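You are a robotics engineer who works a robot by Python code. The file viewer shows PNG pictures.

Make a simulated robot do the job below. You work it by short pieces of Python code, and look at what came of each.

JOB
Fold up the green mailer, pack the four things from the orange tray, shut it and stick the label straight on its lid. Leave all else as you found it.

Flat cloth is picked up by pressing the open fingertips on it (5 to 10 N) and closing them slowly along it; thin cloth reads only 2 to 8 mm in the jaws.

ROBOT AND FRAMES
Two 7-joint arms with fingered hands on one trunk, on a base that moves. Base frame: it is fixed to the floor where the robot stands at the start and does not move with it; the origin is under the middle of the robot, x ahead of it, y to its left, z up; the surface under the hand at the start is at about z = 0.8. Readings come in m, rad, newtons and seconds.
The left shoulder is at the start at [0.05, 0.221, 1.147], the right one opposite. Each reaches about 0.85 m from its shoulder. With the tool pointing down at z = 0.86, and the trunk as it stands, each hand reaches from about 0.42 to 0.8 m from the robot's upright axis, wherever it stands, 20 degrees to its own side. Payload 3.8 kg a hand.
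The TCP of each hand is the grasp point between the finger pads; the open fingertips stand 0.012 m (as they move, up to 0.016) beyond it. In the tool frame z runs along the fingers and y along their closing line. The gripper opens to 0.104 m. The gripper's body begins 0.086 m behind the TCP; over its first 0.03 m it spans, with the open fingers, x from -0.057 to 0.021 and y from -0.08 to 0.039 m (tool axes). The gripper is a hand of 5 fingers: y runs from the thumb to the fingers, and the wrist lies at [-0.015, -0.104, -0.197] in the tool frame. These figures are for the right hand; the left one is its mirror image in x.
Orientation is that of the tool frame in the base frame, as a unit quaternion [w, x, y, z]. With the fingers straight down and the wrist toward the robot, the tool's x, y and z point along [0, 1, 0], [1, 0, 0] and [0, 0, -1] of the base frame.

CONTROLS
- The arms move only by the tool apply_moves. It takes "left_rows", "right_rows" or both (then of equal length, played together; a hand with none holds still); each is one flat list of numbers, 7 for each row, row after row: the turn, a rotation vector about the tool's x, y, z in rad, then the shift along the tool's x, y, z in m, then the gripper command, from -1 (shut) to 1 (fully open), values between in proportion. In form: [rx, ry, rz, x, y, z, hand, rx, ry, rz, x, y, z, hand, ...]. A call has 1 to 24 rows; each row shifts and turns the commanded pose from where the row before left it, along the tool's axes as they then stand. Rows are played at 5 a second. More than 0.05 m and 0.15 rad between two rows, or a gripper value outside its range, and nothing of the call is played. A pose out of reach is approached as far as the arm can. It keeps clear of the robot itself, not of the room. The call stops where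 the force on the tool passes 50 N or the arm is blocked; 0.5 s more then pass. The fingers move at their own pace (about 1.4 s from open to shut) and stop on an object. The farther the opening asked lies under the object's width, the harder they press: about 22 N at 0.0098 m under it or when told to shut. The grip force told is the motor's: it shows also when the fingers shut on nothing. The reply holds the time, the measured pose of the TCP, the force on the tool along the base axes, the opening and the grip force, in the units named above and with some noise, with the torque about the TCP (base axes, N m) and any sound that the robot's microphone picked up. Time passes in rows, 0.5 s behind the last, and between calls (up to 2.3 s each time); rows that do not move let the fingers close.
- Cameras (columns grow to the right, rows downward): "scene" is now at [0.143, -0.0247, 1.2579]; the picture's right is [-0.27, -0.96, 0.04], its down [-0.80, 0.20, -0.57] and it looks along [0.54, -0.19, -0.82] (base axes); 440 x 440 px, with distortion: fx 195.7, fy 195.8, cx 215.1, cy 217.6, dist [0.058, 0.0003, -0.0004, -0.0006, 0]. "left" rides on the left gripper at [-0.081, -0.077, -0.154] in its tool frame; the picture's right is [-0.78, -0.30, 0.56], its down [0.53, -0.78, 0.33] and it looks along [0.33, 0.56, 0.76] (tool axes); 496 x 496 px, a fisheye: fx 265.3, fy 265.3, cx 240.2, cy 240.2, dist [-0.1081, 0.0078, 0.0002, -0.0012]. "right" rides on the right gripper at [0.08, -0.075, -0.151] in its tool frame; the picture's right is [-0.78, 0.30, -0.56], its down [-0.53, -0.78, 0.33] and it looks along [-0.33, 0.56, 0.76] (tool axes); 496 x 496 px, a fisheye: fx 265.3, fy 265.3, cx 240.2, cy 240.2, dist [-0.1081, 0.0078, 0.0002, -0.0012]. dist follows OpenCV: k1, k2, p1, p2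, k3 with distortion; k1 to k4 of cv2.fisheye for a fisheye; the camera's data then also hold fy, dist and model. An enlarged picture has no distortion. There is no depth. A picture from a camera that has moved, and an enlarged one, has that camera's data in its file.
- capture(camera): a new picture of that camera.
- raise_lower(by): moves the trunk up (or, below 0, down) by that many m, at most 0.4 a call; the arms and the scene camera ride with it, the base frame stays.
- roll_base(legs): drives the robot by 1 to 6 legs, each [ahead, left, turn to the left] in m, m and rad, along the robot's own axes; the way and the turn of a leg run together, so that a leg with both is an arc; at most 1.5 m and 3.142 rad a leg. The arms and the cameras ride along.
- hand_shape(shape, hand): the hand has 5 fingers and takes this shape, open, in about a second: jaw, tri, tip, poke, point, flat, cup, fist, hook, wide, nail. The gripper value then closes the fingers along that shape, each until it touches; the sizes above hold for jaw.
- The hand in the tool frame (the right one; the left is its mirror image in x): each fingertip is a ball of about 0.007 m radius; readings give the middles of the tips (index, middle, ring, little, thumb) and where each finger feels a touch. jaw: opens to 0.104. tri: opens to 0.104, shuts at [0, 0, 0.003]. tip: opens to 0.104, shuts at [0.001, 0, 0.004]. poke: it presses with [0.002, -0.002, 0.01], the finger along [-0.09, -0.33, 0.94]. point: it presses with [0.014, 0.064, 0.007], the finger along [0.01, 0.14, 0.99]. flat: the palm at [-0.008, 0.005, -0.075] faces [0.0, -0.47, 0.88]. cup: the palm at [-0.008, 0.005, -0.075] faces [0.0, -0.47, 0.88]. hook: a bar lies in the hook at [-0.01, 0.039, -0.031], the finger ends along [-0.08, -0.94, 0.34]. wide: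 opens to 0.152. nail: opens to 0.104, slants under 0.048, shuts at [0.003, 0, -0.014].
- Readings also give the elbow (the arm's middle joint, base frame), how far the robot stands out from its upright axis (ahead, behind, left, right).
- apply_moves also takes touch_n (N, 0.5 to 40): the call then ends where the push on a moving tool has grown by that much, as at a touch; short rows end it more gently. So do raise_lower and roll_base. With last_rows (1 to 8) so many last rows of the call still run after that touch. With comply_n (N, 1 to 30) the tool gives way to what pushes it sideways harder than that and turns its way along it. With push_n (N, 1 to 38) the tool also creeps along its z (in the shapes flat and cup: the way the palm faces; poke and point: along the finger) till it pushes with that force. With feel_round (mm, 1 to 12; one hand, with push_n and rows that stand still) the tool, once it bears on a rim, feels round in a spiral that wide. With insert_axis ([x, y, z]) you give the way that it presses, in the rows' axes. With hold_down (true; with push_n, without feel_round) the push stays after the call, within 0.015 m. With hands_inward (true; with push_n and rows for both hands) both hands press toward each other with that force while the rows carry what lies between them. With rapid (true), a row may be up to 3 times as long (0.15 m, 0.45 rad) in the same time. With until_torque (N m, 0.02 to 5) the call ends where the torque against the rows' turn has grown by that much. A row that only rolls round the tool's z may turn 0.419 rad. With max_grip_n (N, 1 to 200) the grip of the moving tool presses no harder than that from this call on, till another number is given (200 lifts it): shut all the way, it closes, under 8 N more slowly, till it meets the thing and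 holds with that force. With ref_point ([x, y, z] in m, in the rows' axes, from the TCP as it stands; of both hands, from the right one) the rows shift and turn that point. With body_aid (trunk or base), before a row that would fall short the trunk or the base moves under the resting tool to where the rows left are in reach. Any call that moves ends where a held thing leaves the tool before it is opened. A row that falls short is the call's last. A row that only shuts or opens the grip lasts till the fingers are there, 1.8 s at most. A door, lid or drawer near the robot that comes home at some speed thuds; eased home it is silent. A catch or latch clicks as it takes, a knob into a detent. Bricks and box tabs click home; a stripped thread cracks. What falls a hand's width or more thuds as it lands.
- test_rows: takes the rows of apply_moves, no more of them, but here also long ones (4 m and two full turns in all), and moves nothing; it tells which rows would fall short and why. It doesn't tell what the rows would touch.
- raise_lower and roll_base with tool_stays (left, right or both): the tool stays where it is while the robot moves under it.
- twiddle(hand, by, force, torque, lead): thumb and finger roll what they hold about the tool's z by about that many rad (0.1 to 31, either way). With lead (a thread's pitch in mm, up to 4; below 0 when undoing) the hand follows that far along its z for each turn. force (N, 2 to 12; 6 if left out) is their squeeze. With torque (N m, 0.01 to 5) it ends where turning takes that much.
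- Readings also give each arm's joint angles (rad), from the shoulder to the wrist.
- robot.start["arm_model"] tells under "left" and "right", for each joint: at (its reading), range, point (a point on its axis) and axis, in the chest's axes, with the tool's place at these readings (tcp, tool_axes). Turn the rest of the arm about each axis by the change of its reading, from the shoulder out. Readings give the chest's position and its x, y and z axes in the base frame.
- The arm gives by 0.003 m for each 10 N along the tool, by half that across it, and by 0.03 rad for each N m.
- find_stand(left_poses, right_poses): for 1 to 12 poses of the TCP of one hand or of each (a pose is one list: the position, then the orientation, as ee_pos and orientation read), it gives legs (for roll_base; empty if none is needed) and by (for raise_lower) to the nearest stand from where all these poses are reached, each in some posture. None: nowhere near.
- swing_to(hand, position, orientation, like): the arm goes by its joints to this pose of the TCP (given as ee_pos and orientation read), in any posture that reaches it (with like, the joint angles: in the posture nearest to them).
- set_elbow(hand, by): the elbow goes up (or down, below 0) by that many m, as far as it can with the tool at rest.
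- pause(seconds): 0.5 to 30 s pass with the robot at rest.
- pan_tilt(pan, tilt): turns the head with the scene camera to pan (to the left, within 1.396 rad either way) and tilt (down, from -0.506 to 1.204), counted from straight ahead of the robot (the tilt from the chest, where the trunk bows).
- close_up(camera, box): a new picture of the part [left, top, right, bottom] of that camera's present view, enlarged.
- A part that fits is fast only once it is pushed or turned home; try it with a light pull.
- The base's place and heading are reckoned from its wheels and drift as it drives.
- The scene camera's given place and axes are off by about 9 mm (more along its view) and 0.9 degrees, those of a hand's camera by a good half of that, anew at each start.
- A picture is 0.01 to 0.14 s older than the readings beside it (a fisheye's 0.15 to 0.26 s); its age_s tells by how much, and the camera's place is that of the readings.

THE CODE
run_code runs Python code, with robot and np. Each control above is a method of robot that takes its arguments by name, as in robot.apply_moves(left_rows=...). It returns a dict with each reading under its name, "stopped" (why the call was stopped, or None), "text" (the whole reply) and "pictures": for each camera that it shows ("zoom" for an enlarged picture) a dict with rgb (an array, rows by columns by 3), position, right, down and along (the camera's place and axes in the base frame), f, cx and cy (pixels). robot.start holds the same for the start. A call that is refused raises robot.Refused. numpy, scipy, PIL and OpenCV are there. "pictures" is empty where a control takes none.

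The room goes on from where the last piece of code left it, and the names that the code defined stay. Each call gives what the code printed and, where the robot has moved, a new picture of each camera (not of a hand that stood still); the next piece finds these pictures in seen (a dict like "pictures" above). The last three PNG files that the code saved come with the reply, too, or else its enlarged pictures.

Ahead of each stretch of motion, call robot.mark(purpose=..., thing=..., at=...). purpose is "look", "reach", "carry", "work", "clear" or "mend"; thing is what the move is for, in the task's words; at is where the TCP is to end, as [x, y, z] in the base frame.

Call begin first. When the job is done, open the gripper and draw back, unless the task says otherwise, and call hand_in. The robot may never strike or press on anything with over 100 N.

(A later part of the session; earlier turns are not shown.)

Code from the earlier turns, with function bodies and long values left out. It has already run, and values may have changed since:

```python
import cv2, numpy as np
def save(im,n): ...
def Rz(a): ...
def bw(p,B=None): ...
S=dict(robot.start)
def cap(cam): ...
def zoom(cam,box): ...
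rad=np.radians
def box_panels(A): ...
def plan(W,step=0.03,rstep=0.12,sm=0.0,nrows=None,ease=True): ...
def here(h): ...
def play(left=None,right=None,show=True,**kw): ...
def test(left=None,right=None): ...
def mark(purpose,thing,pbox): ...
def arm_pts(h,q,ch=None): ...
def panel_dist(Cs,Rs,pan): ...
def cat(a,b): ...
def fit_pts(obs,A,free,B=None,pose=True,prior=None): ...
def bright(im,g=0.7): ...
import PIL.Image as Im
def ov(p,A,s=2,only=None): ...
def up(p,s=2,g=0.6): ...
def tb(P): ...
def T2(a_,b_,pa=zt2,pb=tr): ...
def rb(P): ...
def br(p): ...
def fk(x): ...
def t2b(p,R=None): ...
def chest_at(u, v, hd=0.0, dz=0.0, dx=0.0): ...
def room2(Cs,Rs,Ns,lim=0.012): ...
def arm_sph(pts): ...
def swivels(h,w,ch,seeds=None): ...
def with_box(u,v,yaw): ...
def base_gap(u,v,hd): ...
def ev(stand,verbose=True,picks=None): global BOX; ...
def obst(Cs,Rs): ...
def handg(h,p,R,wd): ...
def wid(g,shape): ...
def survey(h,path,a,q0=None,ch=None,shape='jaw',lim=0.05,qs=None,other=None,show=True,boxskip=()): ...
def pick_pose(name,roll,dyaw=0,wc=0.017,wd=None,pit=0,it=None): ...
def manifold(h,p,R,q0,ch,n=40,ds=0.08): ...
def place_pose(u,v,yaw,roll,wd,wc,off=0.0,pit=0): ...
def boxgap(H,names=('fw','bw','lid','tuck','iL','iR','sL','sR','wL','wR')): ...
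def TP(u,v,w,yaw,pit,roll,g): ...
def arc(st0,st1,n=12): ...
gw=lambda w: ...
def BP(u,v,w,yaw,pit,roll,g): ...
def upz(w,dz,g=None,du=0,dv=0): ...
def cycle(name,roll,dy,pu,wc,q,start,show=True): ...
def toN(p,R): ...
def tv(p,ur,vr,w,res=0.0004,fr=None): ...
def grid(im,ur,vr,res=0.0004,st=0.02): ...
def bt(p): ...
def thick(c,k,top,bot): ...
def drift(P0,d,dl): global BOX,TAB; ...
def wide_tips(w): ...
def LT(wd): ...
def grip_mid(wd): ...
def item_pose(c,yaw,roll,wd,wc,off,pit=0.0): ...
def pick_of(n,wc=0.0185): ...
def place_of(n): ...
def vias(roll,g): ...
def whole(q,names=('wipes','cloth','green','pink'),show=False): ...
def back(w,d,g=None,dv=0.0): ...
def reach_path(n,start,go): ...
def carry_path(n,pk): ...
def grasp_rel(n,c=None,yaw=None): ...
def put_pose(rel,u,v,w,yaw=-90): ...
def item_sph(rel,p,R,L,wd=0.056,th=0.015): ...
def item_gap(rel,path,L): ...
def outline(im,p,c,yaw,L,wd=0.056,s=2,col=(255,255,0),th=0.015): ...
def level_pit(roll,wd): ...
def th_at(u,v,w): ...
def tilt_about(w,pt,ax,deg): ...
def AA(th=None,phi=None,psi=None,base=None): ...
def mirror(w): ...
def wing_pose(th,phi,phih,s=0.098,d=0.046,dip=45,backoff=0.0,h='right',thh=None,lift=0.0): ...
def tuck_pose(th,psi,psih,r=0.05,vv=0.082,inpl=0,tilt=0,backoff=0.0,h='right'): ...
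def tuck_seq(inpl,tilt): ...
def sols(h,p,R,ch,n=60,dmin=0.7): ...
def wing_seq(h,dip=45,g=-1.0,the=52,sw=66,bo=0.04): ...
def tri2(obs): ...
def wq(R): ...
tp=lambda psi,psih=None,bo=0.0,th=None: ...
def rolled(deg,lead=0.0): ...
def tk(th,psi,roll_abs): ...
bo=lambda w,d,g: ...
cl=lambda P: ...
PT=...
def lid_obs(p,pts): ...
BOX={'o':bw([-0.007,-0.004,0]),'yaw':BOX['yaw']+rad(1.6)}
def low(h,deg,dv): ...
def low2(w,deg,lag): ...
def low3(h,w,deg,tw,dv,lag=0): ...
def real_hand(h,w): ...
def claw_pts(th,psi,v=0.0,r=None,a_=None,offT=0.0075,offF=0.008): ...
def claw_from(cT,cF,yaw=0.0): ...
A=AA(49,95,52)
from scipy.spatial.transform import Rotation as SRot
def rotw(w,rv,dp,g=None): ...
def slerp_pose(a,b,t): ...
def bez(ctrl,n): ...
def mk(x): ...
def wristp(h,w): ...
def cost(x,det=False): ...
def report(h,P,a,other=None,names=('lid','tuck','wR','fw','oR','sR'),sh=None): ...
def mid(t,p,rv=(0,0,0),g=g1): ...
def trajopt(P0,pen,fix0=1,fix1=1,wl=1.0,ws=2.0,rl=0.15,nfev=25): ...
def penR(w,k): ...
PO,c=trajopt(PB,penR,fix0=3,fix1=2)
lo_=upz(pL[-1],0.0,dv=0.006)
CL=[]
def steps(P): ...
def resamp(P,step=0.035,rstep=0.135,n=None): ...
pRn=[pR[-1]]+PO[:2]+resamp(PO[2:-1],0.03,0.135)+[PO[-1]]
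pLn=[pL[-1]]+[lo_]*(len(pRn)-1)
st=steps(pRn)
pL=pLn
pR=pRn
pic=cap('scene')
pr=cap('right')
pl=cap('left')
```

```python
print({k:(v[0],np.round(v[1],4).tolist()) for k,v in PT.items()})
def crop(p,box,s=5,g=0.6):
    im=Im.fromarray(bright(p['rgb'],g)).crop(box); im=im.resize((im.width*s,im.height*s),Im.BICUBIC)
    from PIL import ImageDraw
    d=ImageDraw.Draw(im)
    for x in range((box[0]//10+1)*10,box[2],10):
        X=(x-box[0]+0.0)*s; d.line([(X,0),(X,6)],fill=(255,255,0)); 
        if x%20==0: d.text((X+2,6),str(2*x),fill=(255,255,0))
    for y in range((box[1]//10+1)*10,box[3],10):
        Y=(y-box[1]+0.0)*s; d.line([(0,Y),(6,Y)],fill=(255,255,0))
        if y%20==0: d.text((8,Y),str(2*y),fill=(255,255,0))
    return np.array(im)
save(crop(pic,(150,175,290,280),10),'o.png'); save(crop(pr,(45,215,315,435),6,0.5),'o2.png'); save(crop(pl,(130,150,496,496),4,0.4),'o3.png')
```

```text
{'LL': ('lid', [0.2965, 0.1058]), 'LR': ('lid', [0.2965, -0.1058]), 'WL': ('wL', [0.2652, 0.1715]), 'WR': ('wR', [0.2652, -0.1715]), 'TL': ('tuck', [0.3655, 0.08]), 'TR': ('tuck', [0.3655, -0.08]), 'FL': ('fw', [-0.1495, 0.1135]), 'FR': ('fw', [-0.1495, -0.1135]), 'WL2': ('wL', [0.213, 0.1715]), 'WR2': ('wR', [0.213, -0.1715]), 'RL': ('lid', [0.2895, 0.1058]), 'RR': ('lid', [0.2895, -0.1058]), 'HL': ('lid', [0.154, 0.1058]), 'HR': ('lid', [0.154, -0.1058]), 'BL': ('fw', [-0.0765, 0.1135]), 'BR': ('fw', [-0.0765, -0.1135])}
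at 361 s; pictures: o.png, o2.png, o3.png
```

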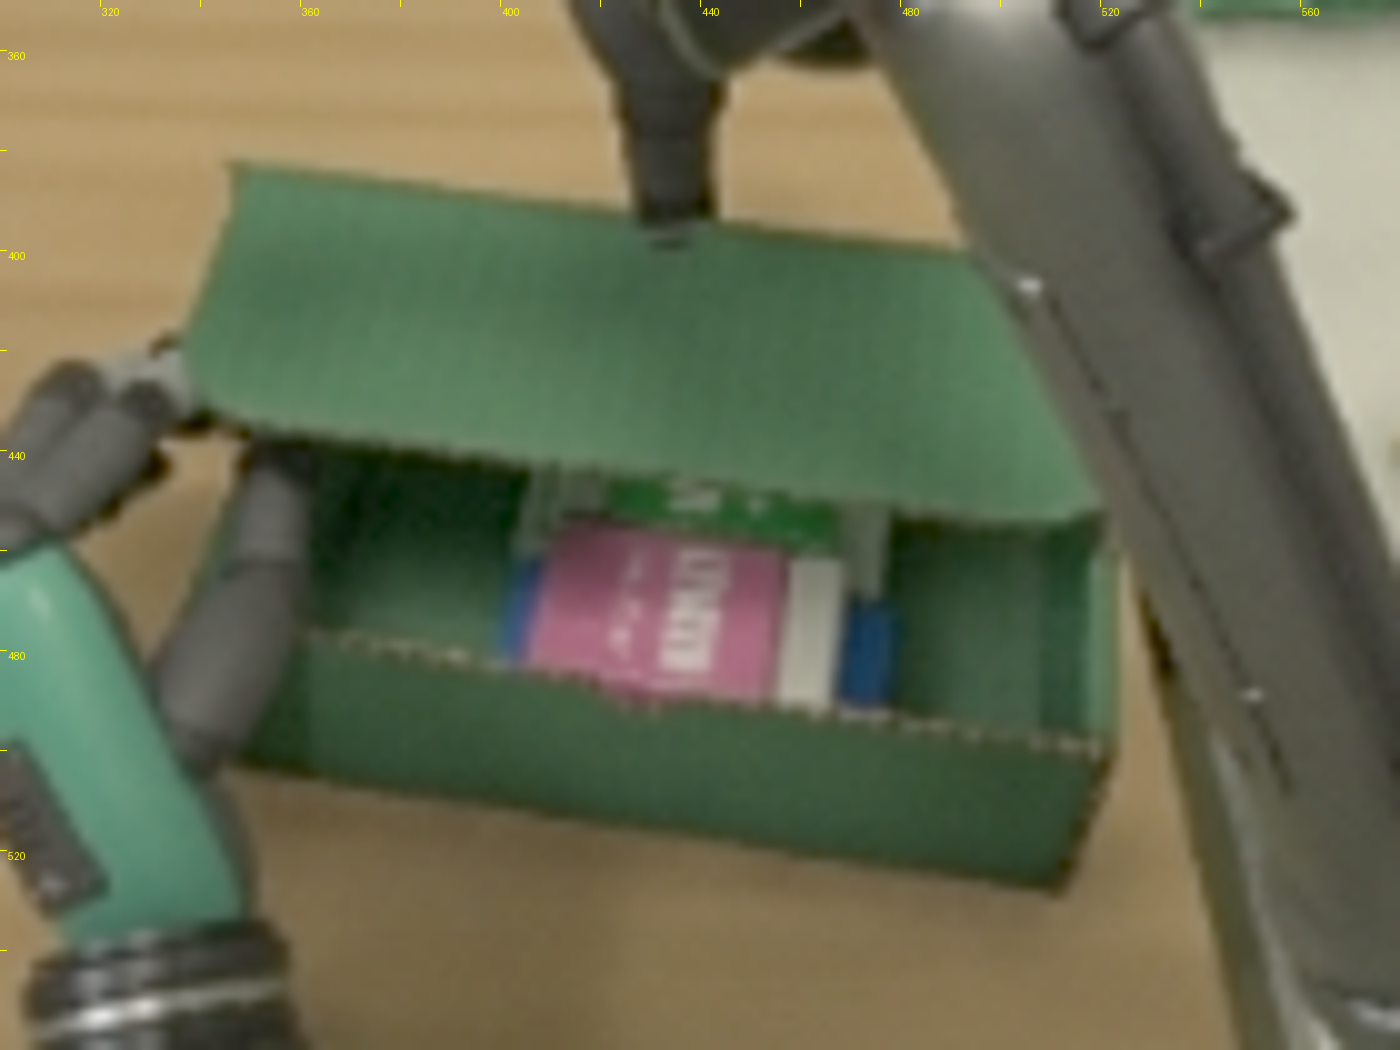

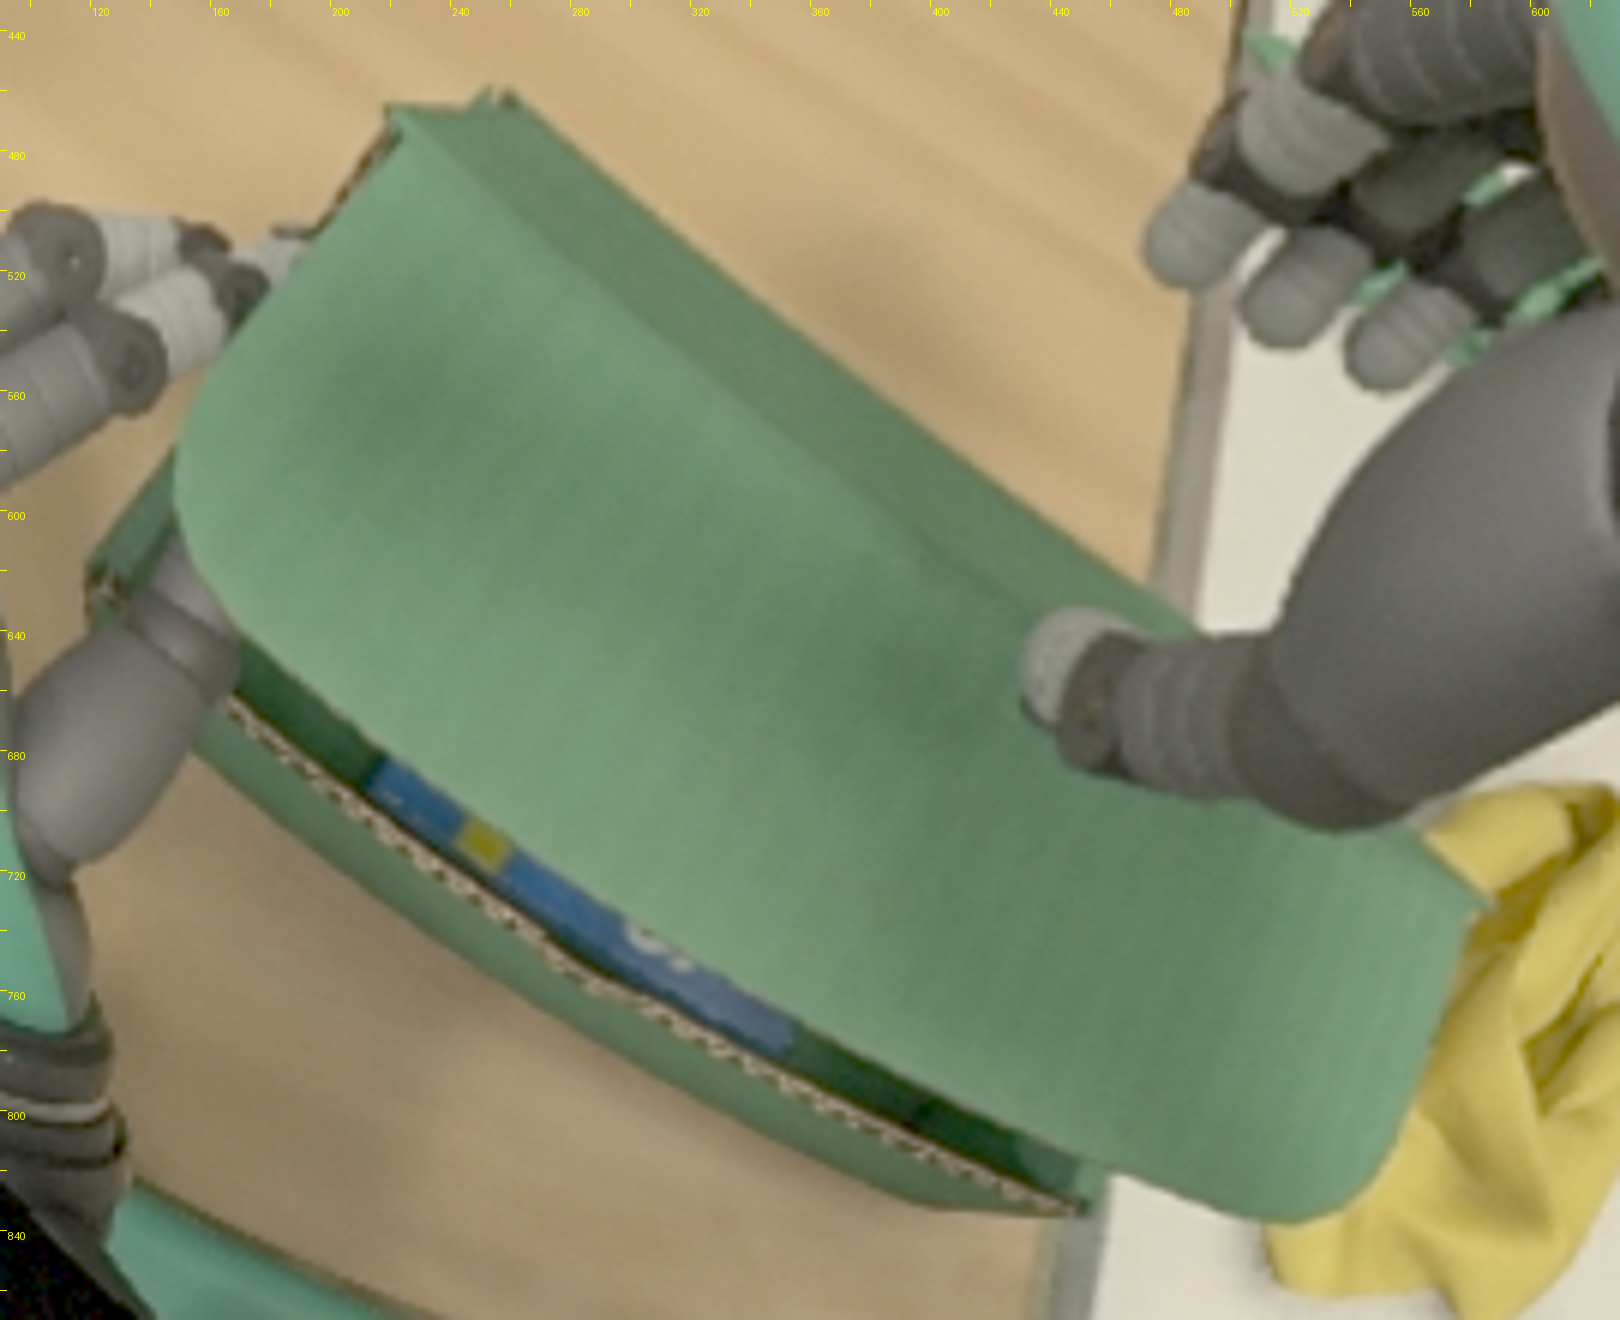

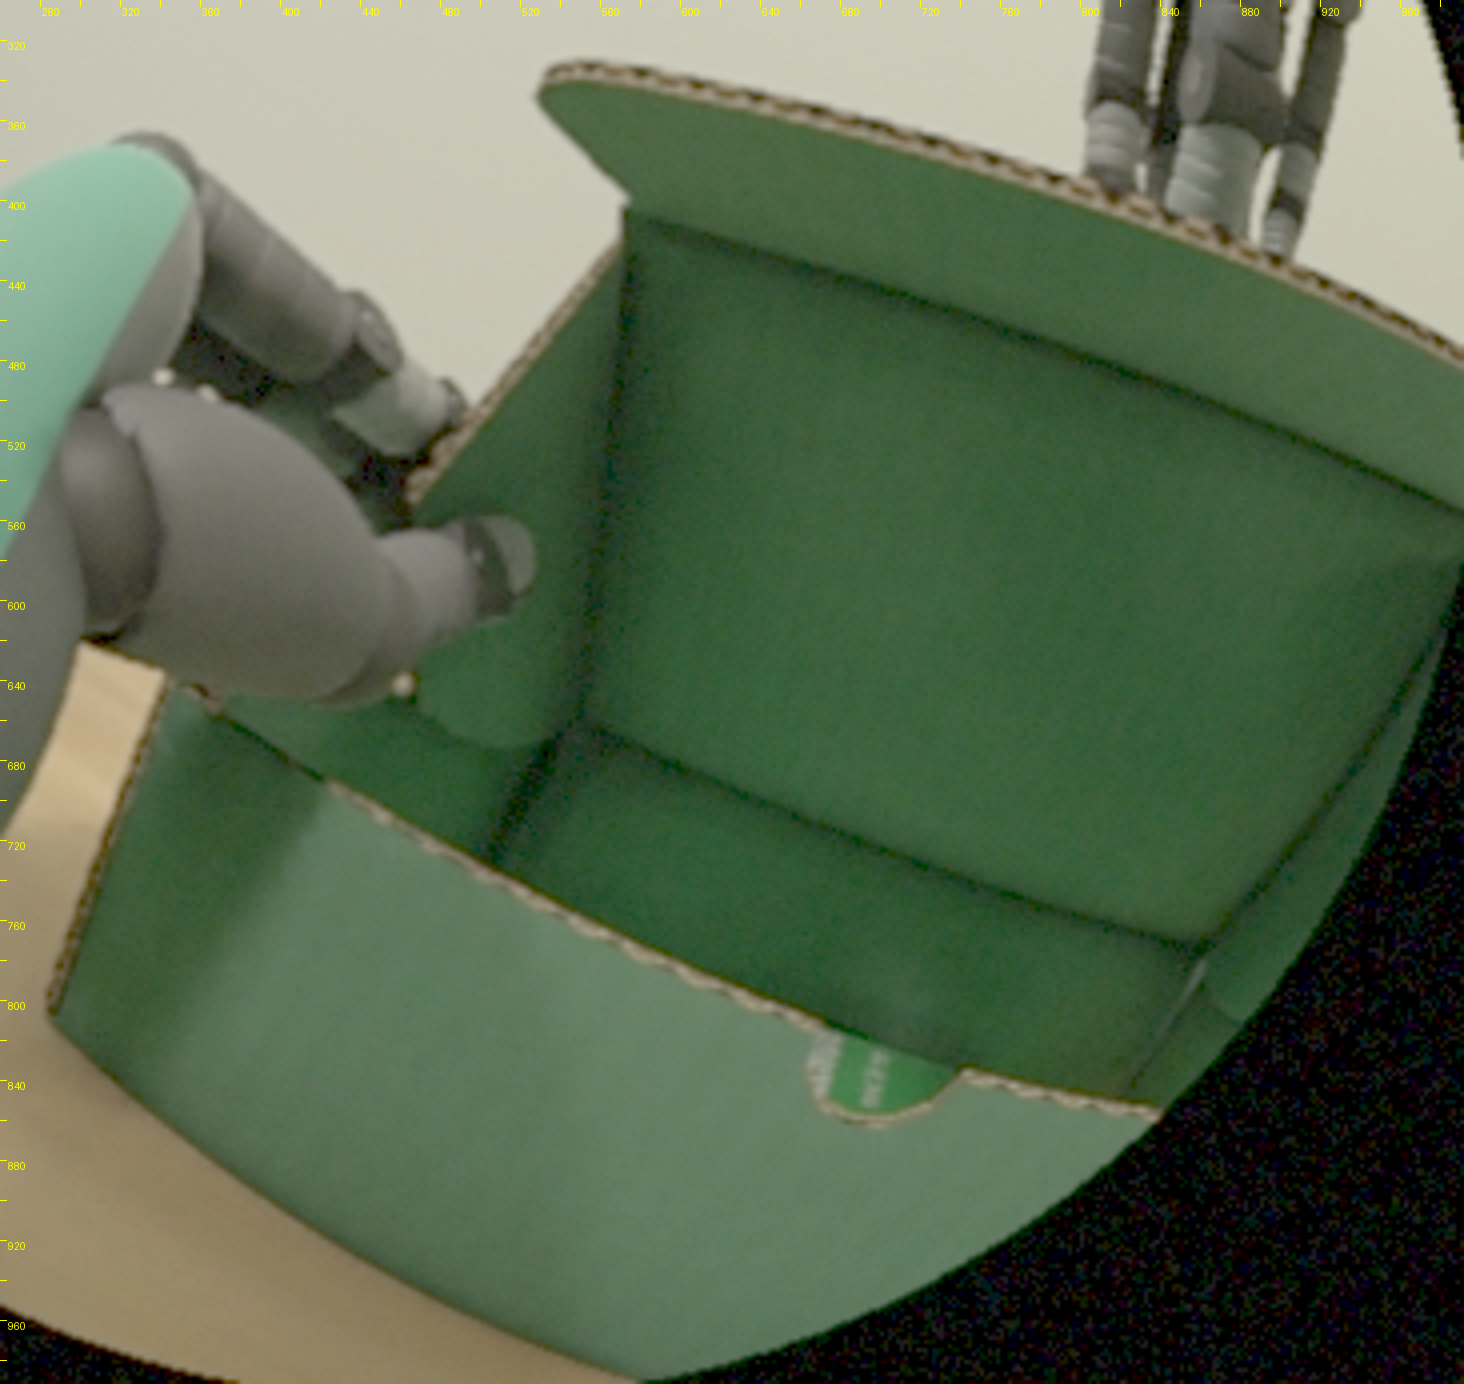

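```python
obs=lid_obs(pic,{'LL':(345.6,382),'FR':(522.4,500.4),'BR':(512.4,528.4)})+lid_obs(pr,{'LL':(218.7,465),'LR':(588.3,731.7),'FL':(119.3,630),'FR':(451.7,834)})+lid_obs(pl,{'BL':(286,809),'FL':(345,637.5),'LL':(574,402.5)})
A2,B2=fit_pts(obs,A,['lid'])
print(A2['lid'],180-A2['bw']-A2['lid'],B2,BOX)
obs=lid_obs(pr,{'LL':(218.7,465),'LR':(588.3,731.7),'FL':(119.3,630),'FR':(451.7,834)})
A3,B3=fit_pts(obs,A,['lid'])
print(180-A3['bw']-A3['lid'],B3)
```

```text
fit [-17.7  -6.5  -8.6] {'lid': 44.1} res mm [3.8 2.2 1.8 6.3 7.1 8.6 3.3 8.9 5.8 3.8]
44.14122292968158 48.1218097574123 {'o': array([ 0.483, -0.261,  0.8  ]), 'yaw': np.float64(-0.48822773393843905)} {'o': array([ 0.501, -0.26 ,  0.8  ]), 'yaw': np.float64(-0.3386105109271198)}
fit [-21.3  -0.2  -7.3] {'lid': 43.7} res mm [1.2 4.  0.6 0.5]
48.579651941923494 {'o': array([ 0.481, -0.253,  0.8  ]), 'yaw': np.float64(-0.4652506780432729)}
at 361 s; pictures: none, as the robot has not moved
```

```python
def rebase(w,Bold,Bnew):
    Ro,Rn=Rz(Bold['yaw']),Rz(Bnew['yaw'])
    return (Rn.T@(Ro@w[0]+Bold['o']-Bnew['o']),Rn.T@Ro@w[1],w[2])
Bold=dict(BOX); Bold['o']=BOX['o'].copy()
Bn={'o':0.6*B3['o']+0.4*B2['o'],'yaw':0.5*(B2['yaw']+B3['yaw'])}
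cL=rebase(pL[-1],Bold,Bn); cR=rebase(pR[-1],Bold,Bn)
BOX['o']=Bn['o']; BOX['yaw']=Bn['yaw']
print(cL[0],here('left')[0],cR[0],here('right')[0])
A=AA(48.4,93,52)
save(np.hstack([ov(pl,A,2),ov(pr,A,2)]),'o2.png'); save(ov(pic,A,2),'o.png')
qL=np.array(S['left_joint angles']); wl=here('left')
HLs=cat(handg('left',wl[0],wl[1],0.003),arm_sph(arm_pts('left',qL,None)[2]))
for psi in (80,90,100,107):
    d=panel_dist(HLs[0],HLs[1],box_panels(AA(48.4,93,psi))['tuck'])[0]; print(psi,HLs[2][d.argmin()],d.min().round(4))
wC,pitC,wdC=claw_from(*claw_pts(48.4,92,offF=0.0115))
pRn=plan([cR,upz(wC,0.03),wC],step=0.012,rstep=0.07,sm=0.015)
report('right',pRn,A,sh=arm_pts('right',np.array(S['right_joint angles']),None)[2][1])
Q,_,_,_=survey('right',pRn,A,shape='wide',other=HLs)
print(test(right=pRn)['text'][:100])
```

```text
[-0.016  0.103  0.112] [-0.016  0.104  0.113] [-0.004  0.002  0.212] [-0.004  0.003  0.212]
80 index 0.027
90 index 0.0236
100 thumb 0.0171
107 thumb 0.0138
0 [-0.004  0.002  0.212] tuck thumb 11 wr [-0.147 -0.033  0.38 ] ds 0.337
1 [-0.009  0.002  0.209] tuck thumb 9 wr [-0.154 -0.029  0.376] ds 0.334
2 [-0.018  0.001  0.203] tuck thumb 3 wr [-0.167 -0.021  0.367] ds 0.330
3 [-0.024  0.     0.195] tuck thumb -5 wr [-0.176 -0.015  0.358] ds 0.327
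4 [-0.024 -0.     0.184] tuck thumb -7 wr [-0.177 -0.015  0.347] ds 0.327
5 [-0.024 -0.     0.173] tuck thumb -10 wr [-0.177 -0.015  0.336] ds 0.327
6 [-0.024 -0.     0.168] tuck thumb -10 wr [-0.177 -0.015  0.331] ds 0.328
  n 6 ikerr 0.2 margins [1.73 0.37 1.77 0.28 2.47 0.03 2.3 ] qend [ 0.58  0.03 -0.79  2.23 -0.4  -1.91  0.7 ] elbow [-0.227 -0.298  0.093]
    tuck:thumb -10@6 lid:middle -1@6
TEST 6 rows: every row is in reach
right fingertips at the last pose, as now bent (base frame): [[0.489, -0.254, 0.973], [0.483, -0.269, 0.973], [0.474, -0.284, 0.977], [0.466, -0.296, 0.989], [0.434, -0.232, 0.958]]
every row is in reach
right fingertips at the last pose, as now bent (base frame): [[0.489, -0.254,
at 361 s; pictures: scene, o2.png, o.png
```

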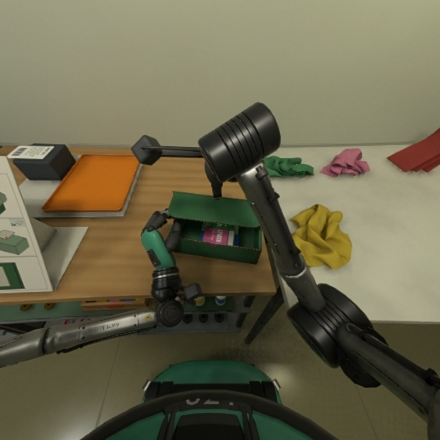

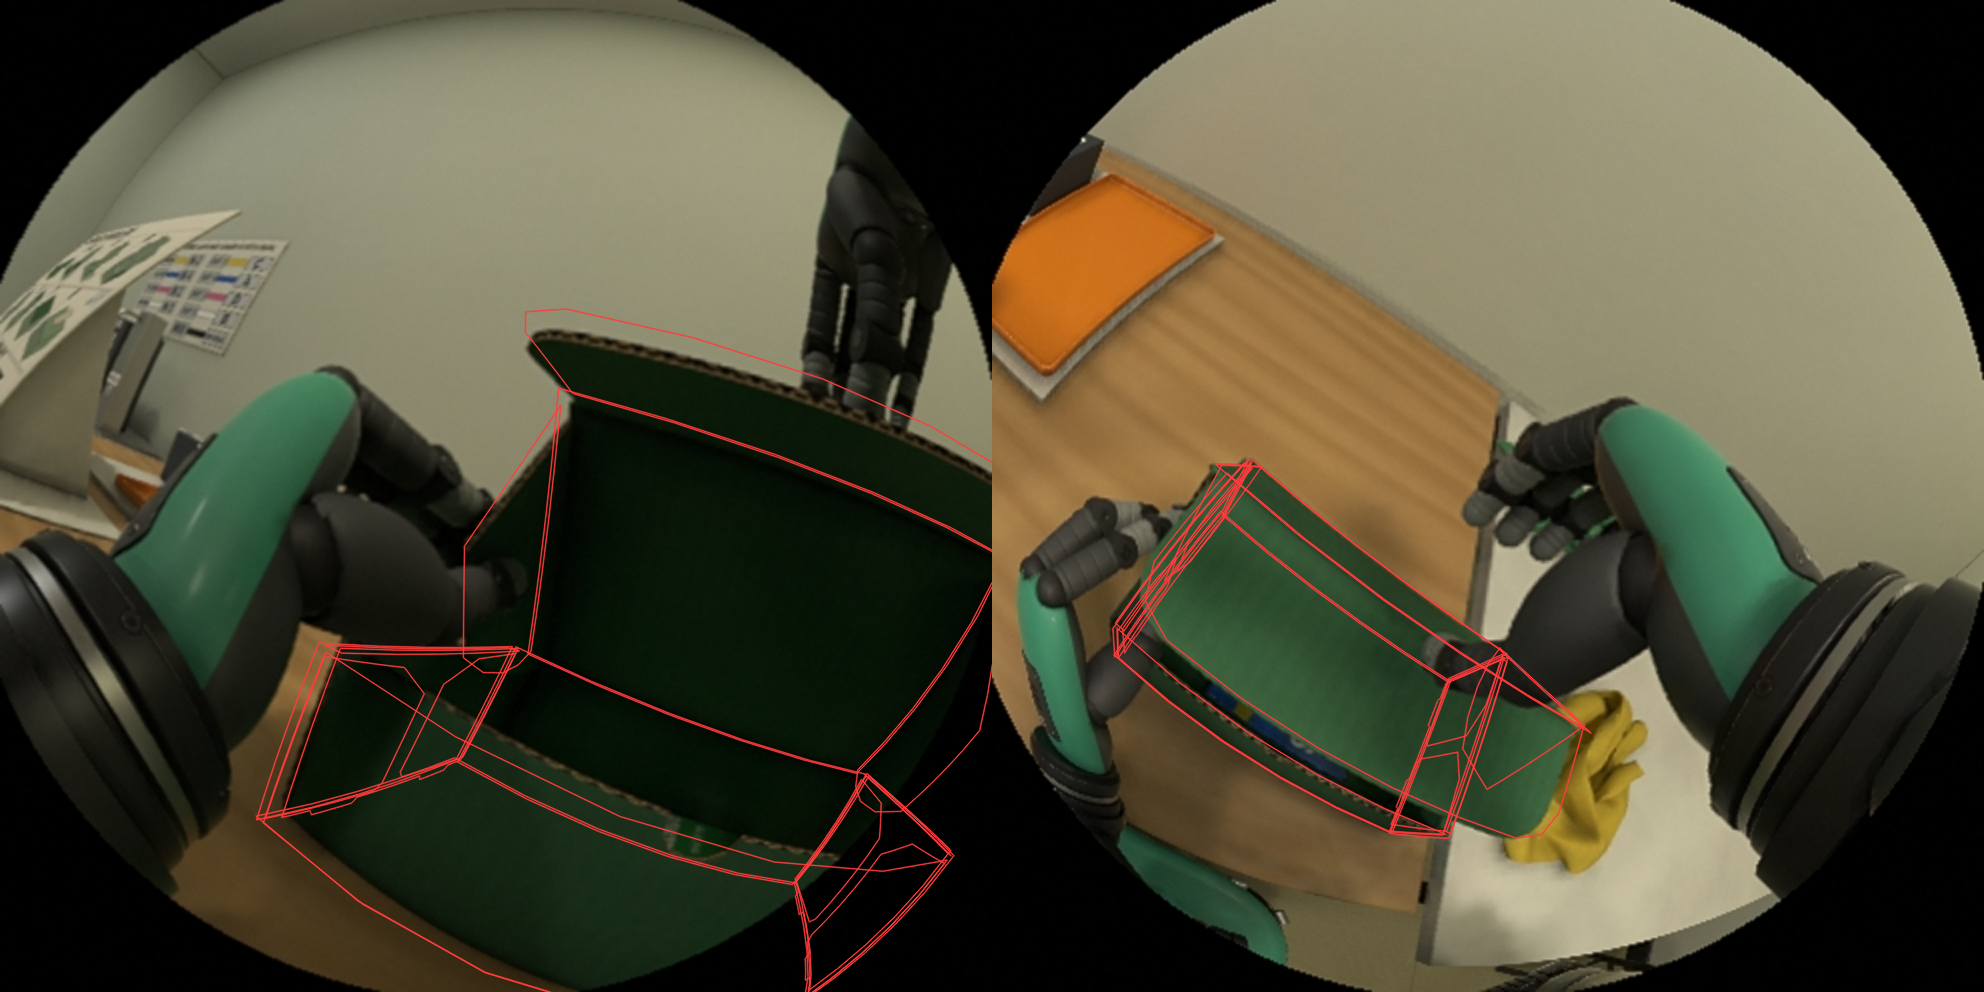

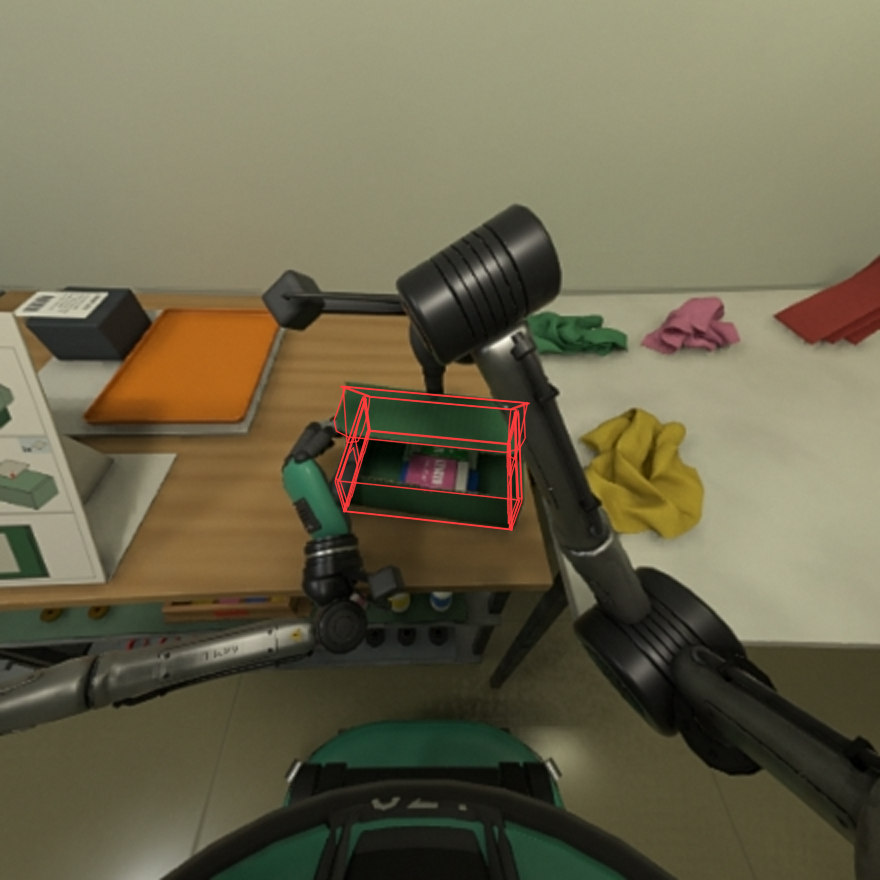

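```python
CL=[wC]+[claw_from(*claw_pts(th,psi,offF=0.011))[0] for th,psi in [(44,97),(40,102),(35,107),(28,107),(22,107)]]
pRn=plan([cR,upz(wC,0.037),wC],step=0.012,rstep=0.07,sm=0.012)
full=pRn+plan(CL,step=0.01,rstep=0.07,sm=0.005)[1:]
Q,_,_,_=survey('right',full,A,shape='wide',boxskip=('tuck','lid','wL','wR'),lim=0.08)
print(Q[::3].round(2), [tb(bw(arm_pts('right',q,None)[2][3])).round(3).tolist() for q in Q[::3]])
print(S['right_elbow'] if 'right_elbow' in S else [k for k in S if 'elbow' in k])
```

```text
n 17 ikerr 0.1 margins [1.56 0.37 1.31 0.21 1.72 0.02 1.73] qend [ 0.4   0.4  -1.26  2.19 -1.14 -1.51  1.28] elbow [-0.287 -0.399  0.081]
    fw:thumb 5@17 white:elbow 56@5 bench:thumb 76@17 base:thumb 76@17
[[ 0.7  -0.03 -0.65  2.2  -0.21 -1.94  0.53]
 [ 0.65 -0.02 -0.77  2.23 -0.38 -1.99  0.66]
 [ 0.58  0.03 -0.79  2.23 -0.4  -1.91  0.7 ]
 [ 0.52  0.14 -0.92  2.29 -0.54 -1.78  0.81]
 [ 0.46  0.27 -1.06  2.3  -0.75 -1.64  0.96]
 [ 0.42  0.37 -1.19  2.25 -1.01 -1.54  1.16]] [[-0.197, -0.282, 0.114], [-0.209, -0.284, 0.105], [-0.227, -0.298, 0.093], [-0.247, -0.328, 0.083], [-0.265, -0.362, 0.079], [-0.282, -0.39, 0.08]]
[0.186, -0.3409, 0.9139]
at 361 s; pictures: none, as the robot has not moved
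```

```python
mark('work','tuck flap of the mailer lid',wC[0])
r=play(right=pRn)
pR=pRn; pL=[cL]
print(S['left_ft_force'],here('left')[0])
pic=cap('scene'); pr=cap('right'); pl=cap('left')
A=AA(48.4,93,92)
save(np.hstack([ov(pl,A,2),ov(pr,A,2)]),'o2.png'); save(np.hstack([up(pl,2,0.5),up(pr,2,0.5)]),'o.png')
```

```text
t 362.9 stopped: None
  left box [-0.016  0.104  0.112] F [-0.315  0.175  0.5  ] w 0.0 gf 9.8 q [0.599, 0.7, -1.428, 1.939, -1.408, -1.602, 2.786]
  right box [-0.025  0.001  0.169] F [-0.496  0.307  1.9  ] w 0.0478 gf 0.1 q [0.581, 0.023, -0.787, 2.234, -0.394, -1.92, 0.695]
  | left_touch: [[-0.0074, 0.0066, 0.0071], -, -, -, [0.0004, -0.004, 0.0017]]
  | right_touch: [-, -, -, -, [-0.0057, -0.0347, 0.0108]]
  | right joints allow a turn about the tool's z of: [0.349, -4.538]
  err right [-0.638  1.054  1.476] mm 0.6 deg
[-0.2, 0.3, 0.5] [-0.016  0.104  0.112]
at 363 s; pictures: scene, right, o2.png, o.png
```

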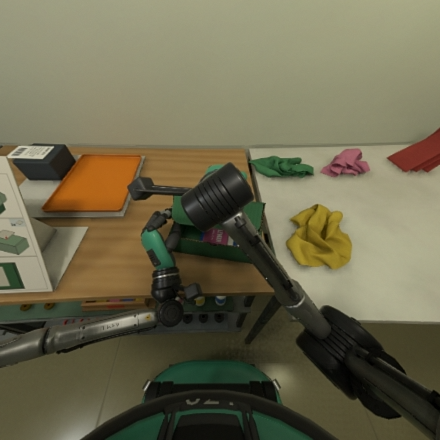

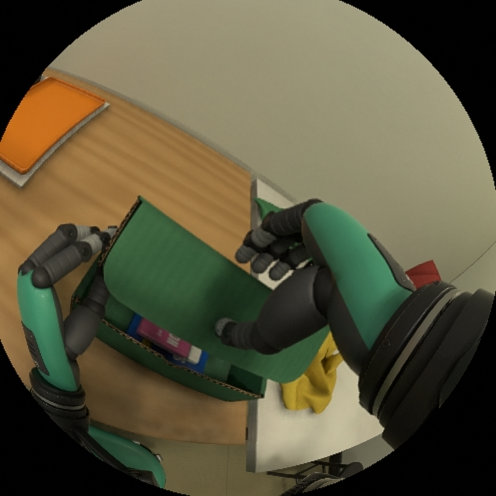

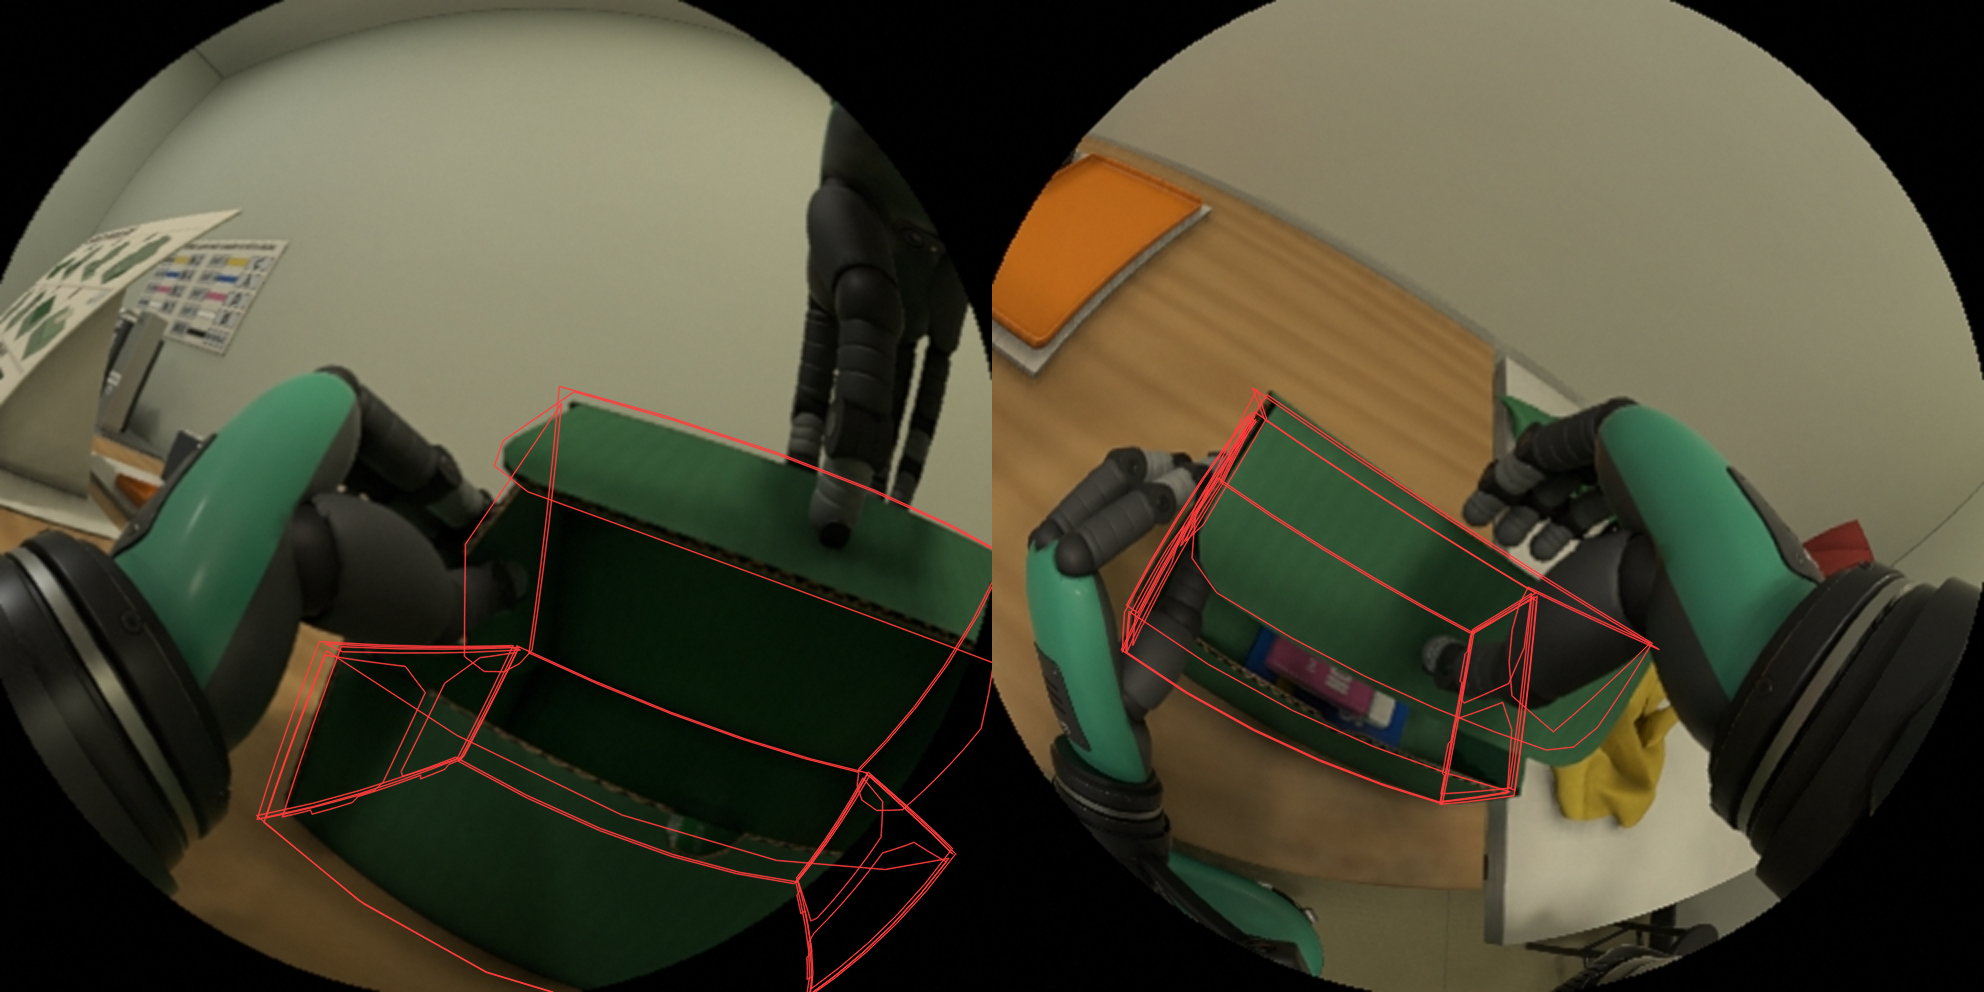

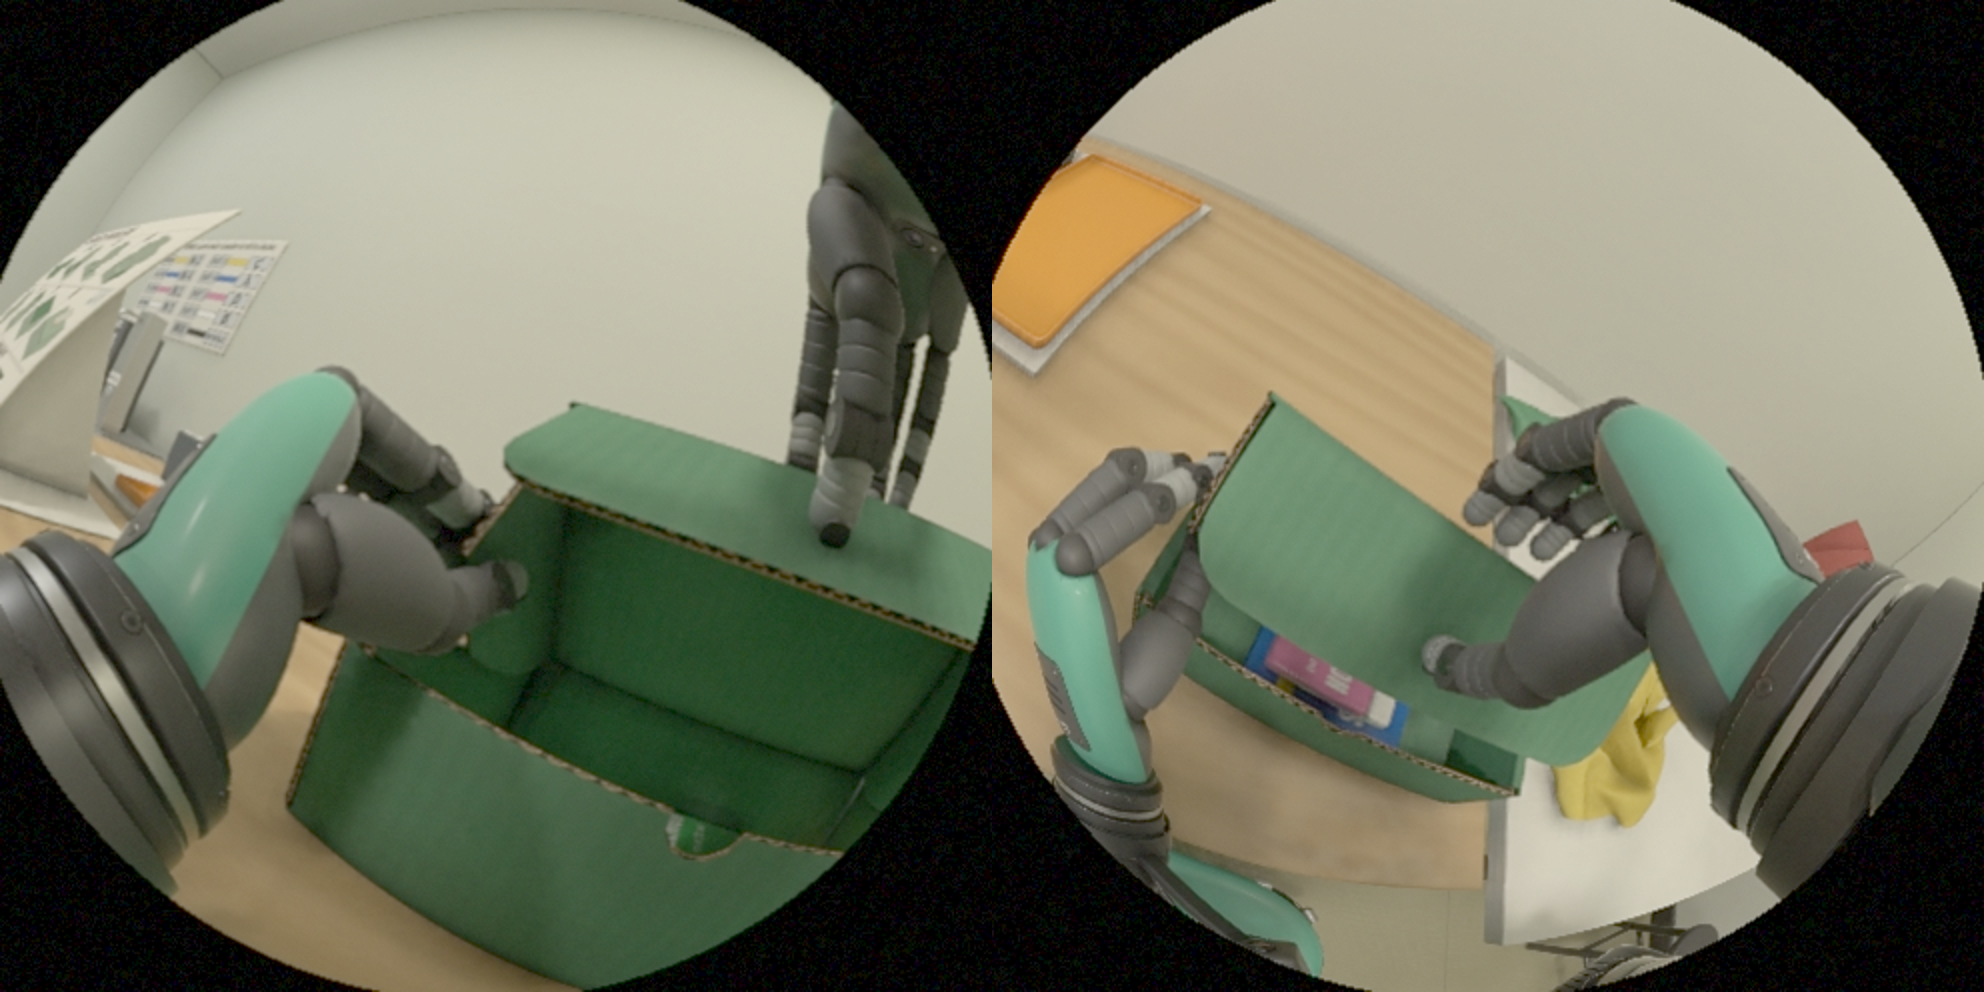

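```python
A=AA(47.6,92,87)
qR=np.array(S['right_joint angles']); wr_=here('right')
HRs=cat(handg('right',wr_[0],wr_[1],0.048),arm_sph(arm_pts('right',qR,None)[2]))
SHL=arm_pts('left',np.array(S['left_joint angles']),None)[2][1]; print(SHL)
def PU(yaw,dip,roll=0):
    # palm-up: z heading yaw, dipped by dip; y downward
    z=np.array([np.cos(rad(dip)),0,-np.sin(rad(dip))]); y=np.array([-np.sin(rad(dip)),0,-np.cos(rad(dip))]); x=np.cross(y,z)
    return Rz(rad(yaw))@np.c_[x,y,z]@Rz(rad(roll))
def TPU(u,v,w,yaw,dip,roll,g):
    p,R=t2b(np.array([u,v,w],float),PU(yaw,dip,roll)); return (p,R,g)
g2=gw(0.028)
la=(cL[0]+[0,0.002,0.006],cL[1],g2)
lE=TPU(0.10,0.14,0.30,0,10,0,gw(0.04))
def midL(t,p,g=g2):
    w=slerp_pose(la,lE,t); return (np.array(p,float),w[1],g)
print(lE[0],np.degrees(np.linalg.norm(SRot.from_matrix(lE[1]@la[1].T).as_rotvec())))
W=[la,midL(0.03,[-0.068,0.118,0.119]),midL(0.15,[-0.085,0.17,0.15]),midL(0.55,[-0.05,0.225,0.24]),lE]
PLw=plan(W,step=0.03,rstep=0.13,sm=0.02)
report('left',PLw,A,names=('lid','tuck','wL','fw','oL','sL'),sh=SHL)
Q,_,_,_=survey('left',PLw,A,shape='wide',other=HRs,lim=0.07)
print(Q[::3].round(2))
```

```text
[-0.449  0.182  0.348]
[0.029 0.239 0.3  ] 132.52403314078884
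0 [-0.016  0.105  0.118] wL index 2 wr [-0.222  0.075  0.039] ds 0.398
1 [-0.03   0.109  0.118] wL thumb 4 wr [-0.237  0.077  0.04 ] ds 0.388
2 [-0.059  0.116  0.119] wL thumb 10 wr [-0.266  0.08   0.043] ds 0.370
3 [-0.074  0.137  0.13 ] wL thumb 24 wr [-0.281  0.089  0.061] ds 0.345
4 [-0.082  0.161  0.145] tuck thumb 37 wr [-0.289  0.101  0.085] ds 0.319
5 [-0.082  0.175  0.158] tuck thumb 47 wr [-0.288  0.104  0.109] ds 0.299
6 [-0.077  0.183  0.171] tuck thumb 53 wr [-0.282  0.102  0.134] ds 0.283
7 [-0.072  0.19   0.183] tuck thumb 63 wr [-0.276  0.102  0.159] ds 0.268
8 [-0.067  0.198  0.196] tuck thumb 76 wr [-0.269  0.103  0.186] ds 0.254
9 [-0.062  0.206  0.209] lid thumb 87 wr [-0.262  0.107  0.213] ds 0.242
10 [-0.057  0.213  0.221] lid thumb 98 wr [-0.255  0.112  0.241] ds 0.232
11 [-0.052  0.221  0.234] lid thumb 111 wr [-0.248  0.119  0.269] ds 0.224
12 [-0.045  0.226  0.244] lid little 113 wr [-0.238  0.126  0.294] ds 0.224
13 [-0.035  0.228  0.251] lid little 109 wr [-0.226  0.131  0.317] ds 0.231
14 [-0.025  0.229  0.259] lid little 105 wr [-0.213  0.138  0.338] ds 0.240
15 [-0.016  0.231  0.266] lid little 103 wr [-0.201  0.147  0.359] ds 0.251
16 [-0.006  0.233  0.274] lid little 102 wr [-0.188  0.158  0.379] ds 0.264
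17 [0.004 0.234 0.281] lid little 102 wr [-0.176  0.17   0.397] ds 0.278
18 [0.014 0.236 0.289] lid little 103 wr [-0.163  0.184  0.414] ds 0.293
19 [0.024 0.238 0.296] lid little 108 wr [-0.151  0.199  0.43 ] ds 0.309
20 [0.029 0.239 0.3  ] lid little 111 wr [-0.145  0.207  0.437] ds 0.317
  n 20 ikerr 20.4 margins [1.25 0.   1.11 0.   1.41 0.   0.  ] qend [ 0.73 -0.4   0.09  2.28 -0.41 -2.01  2.77] elbow [-0.203  0.022  0.141]
    other:forearm -3@13 wL:index 2@0 bench:forearm 13@0 bench:wrist 14@0 fw:thumb 14@0 other:wrist 15@14 lid:index 15@0 iL:thumb 22@0 sL:thumb 22@0 tuck:thumb 23@0 oL:palm 23@0 efL:palm 26@0 ebL:thumb 50@0 base:palm 63@0
[[ 0.6   0.7  -1.42  1.95 -1.4  -1.6   2.77]
 [ 0.5   0.84 -1.43  2.16 -1.41 -1.72  2.85]
 [ 0.35  0.9  -1.16  2.39 -1.18 -1.72  3.  ]
 [ 0.17  0.71 -0.77  2.51 -0.94 -1.65  2.98]
 [ 0.11  0.09 -0.44  2.51 -0.85 -1.55  2.65]
 [ 0.29 -0.34 -0.21  2.51 -0.69 -1.67  2.44]
 [ 0.63 -0.4  -0.    2.36 -0.52 -1.96  2.63]]
at 363 s; pictures: none, as the robot has not moved
```

```python
z=zoom('left',[20,120,130,260]) 
zb1=z; print(type(z), z['rgb'].shape if isinstance(z,dict) else None)
save(up(z,1,0.6),'o.png')
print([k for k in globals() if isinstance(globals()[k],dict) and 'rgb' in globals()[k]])
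```

```text
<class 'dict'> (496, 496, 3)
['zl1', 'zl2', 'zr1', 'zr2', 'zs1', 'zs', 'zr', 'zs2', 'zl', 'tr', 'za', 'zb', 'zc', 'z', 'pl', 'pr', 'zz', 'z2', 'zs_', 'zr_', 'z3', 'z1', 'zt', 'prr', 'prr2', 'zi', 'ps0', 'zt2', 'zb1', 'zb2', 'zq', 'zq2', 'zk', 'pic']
at 363 s; pictures: o.png
```

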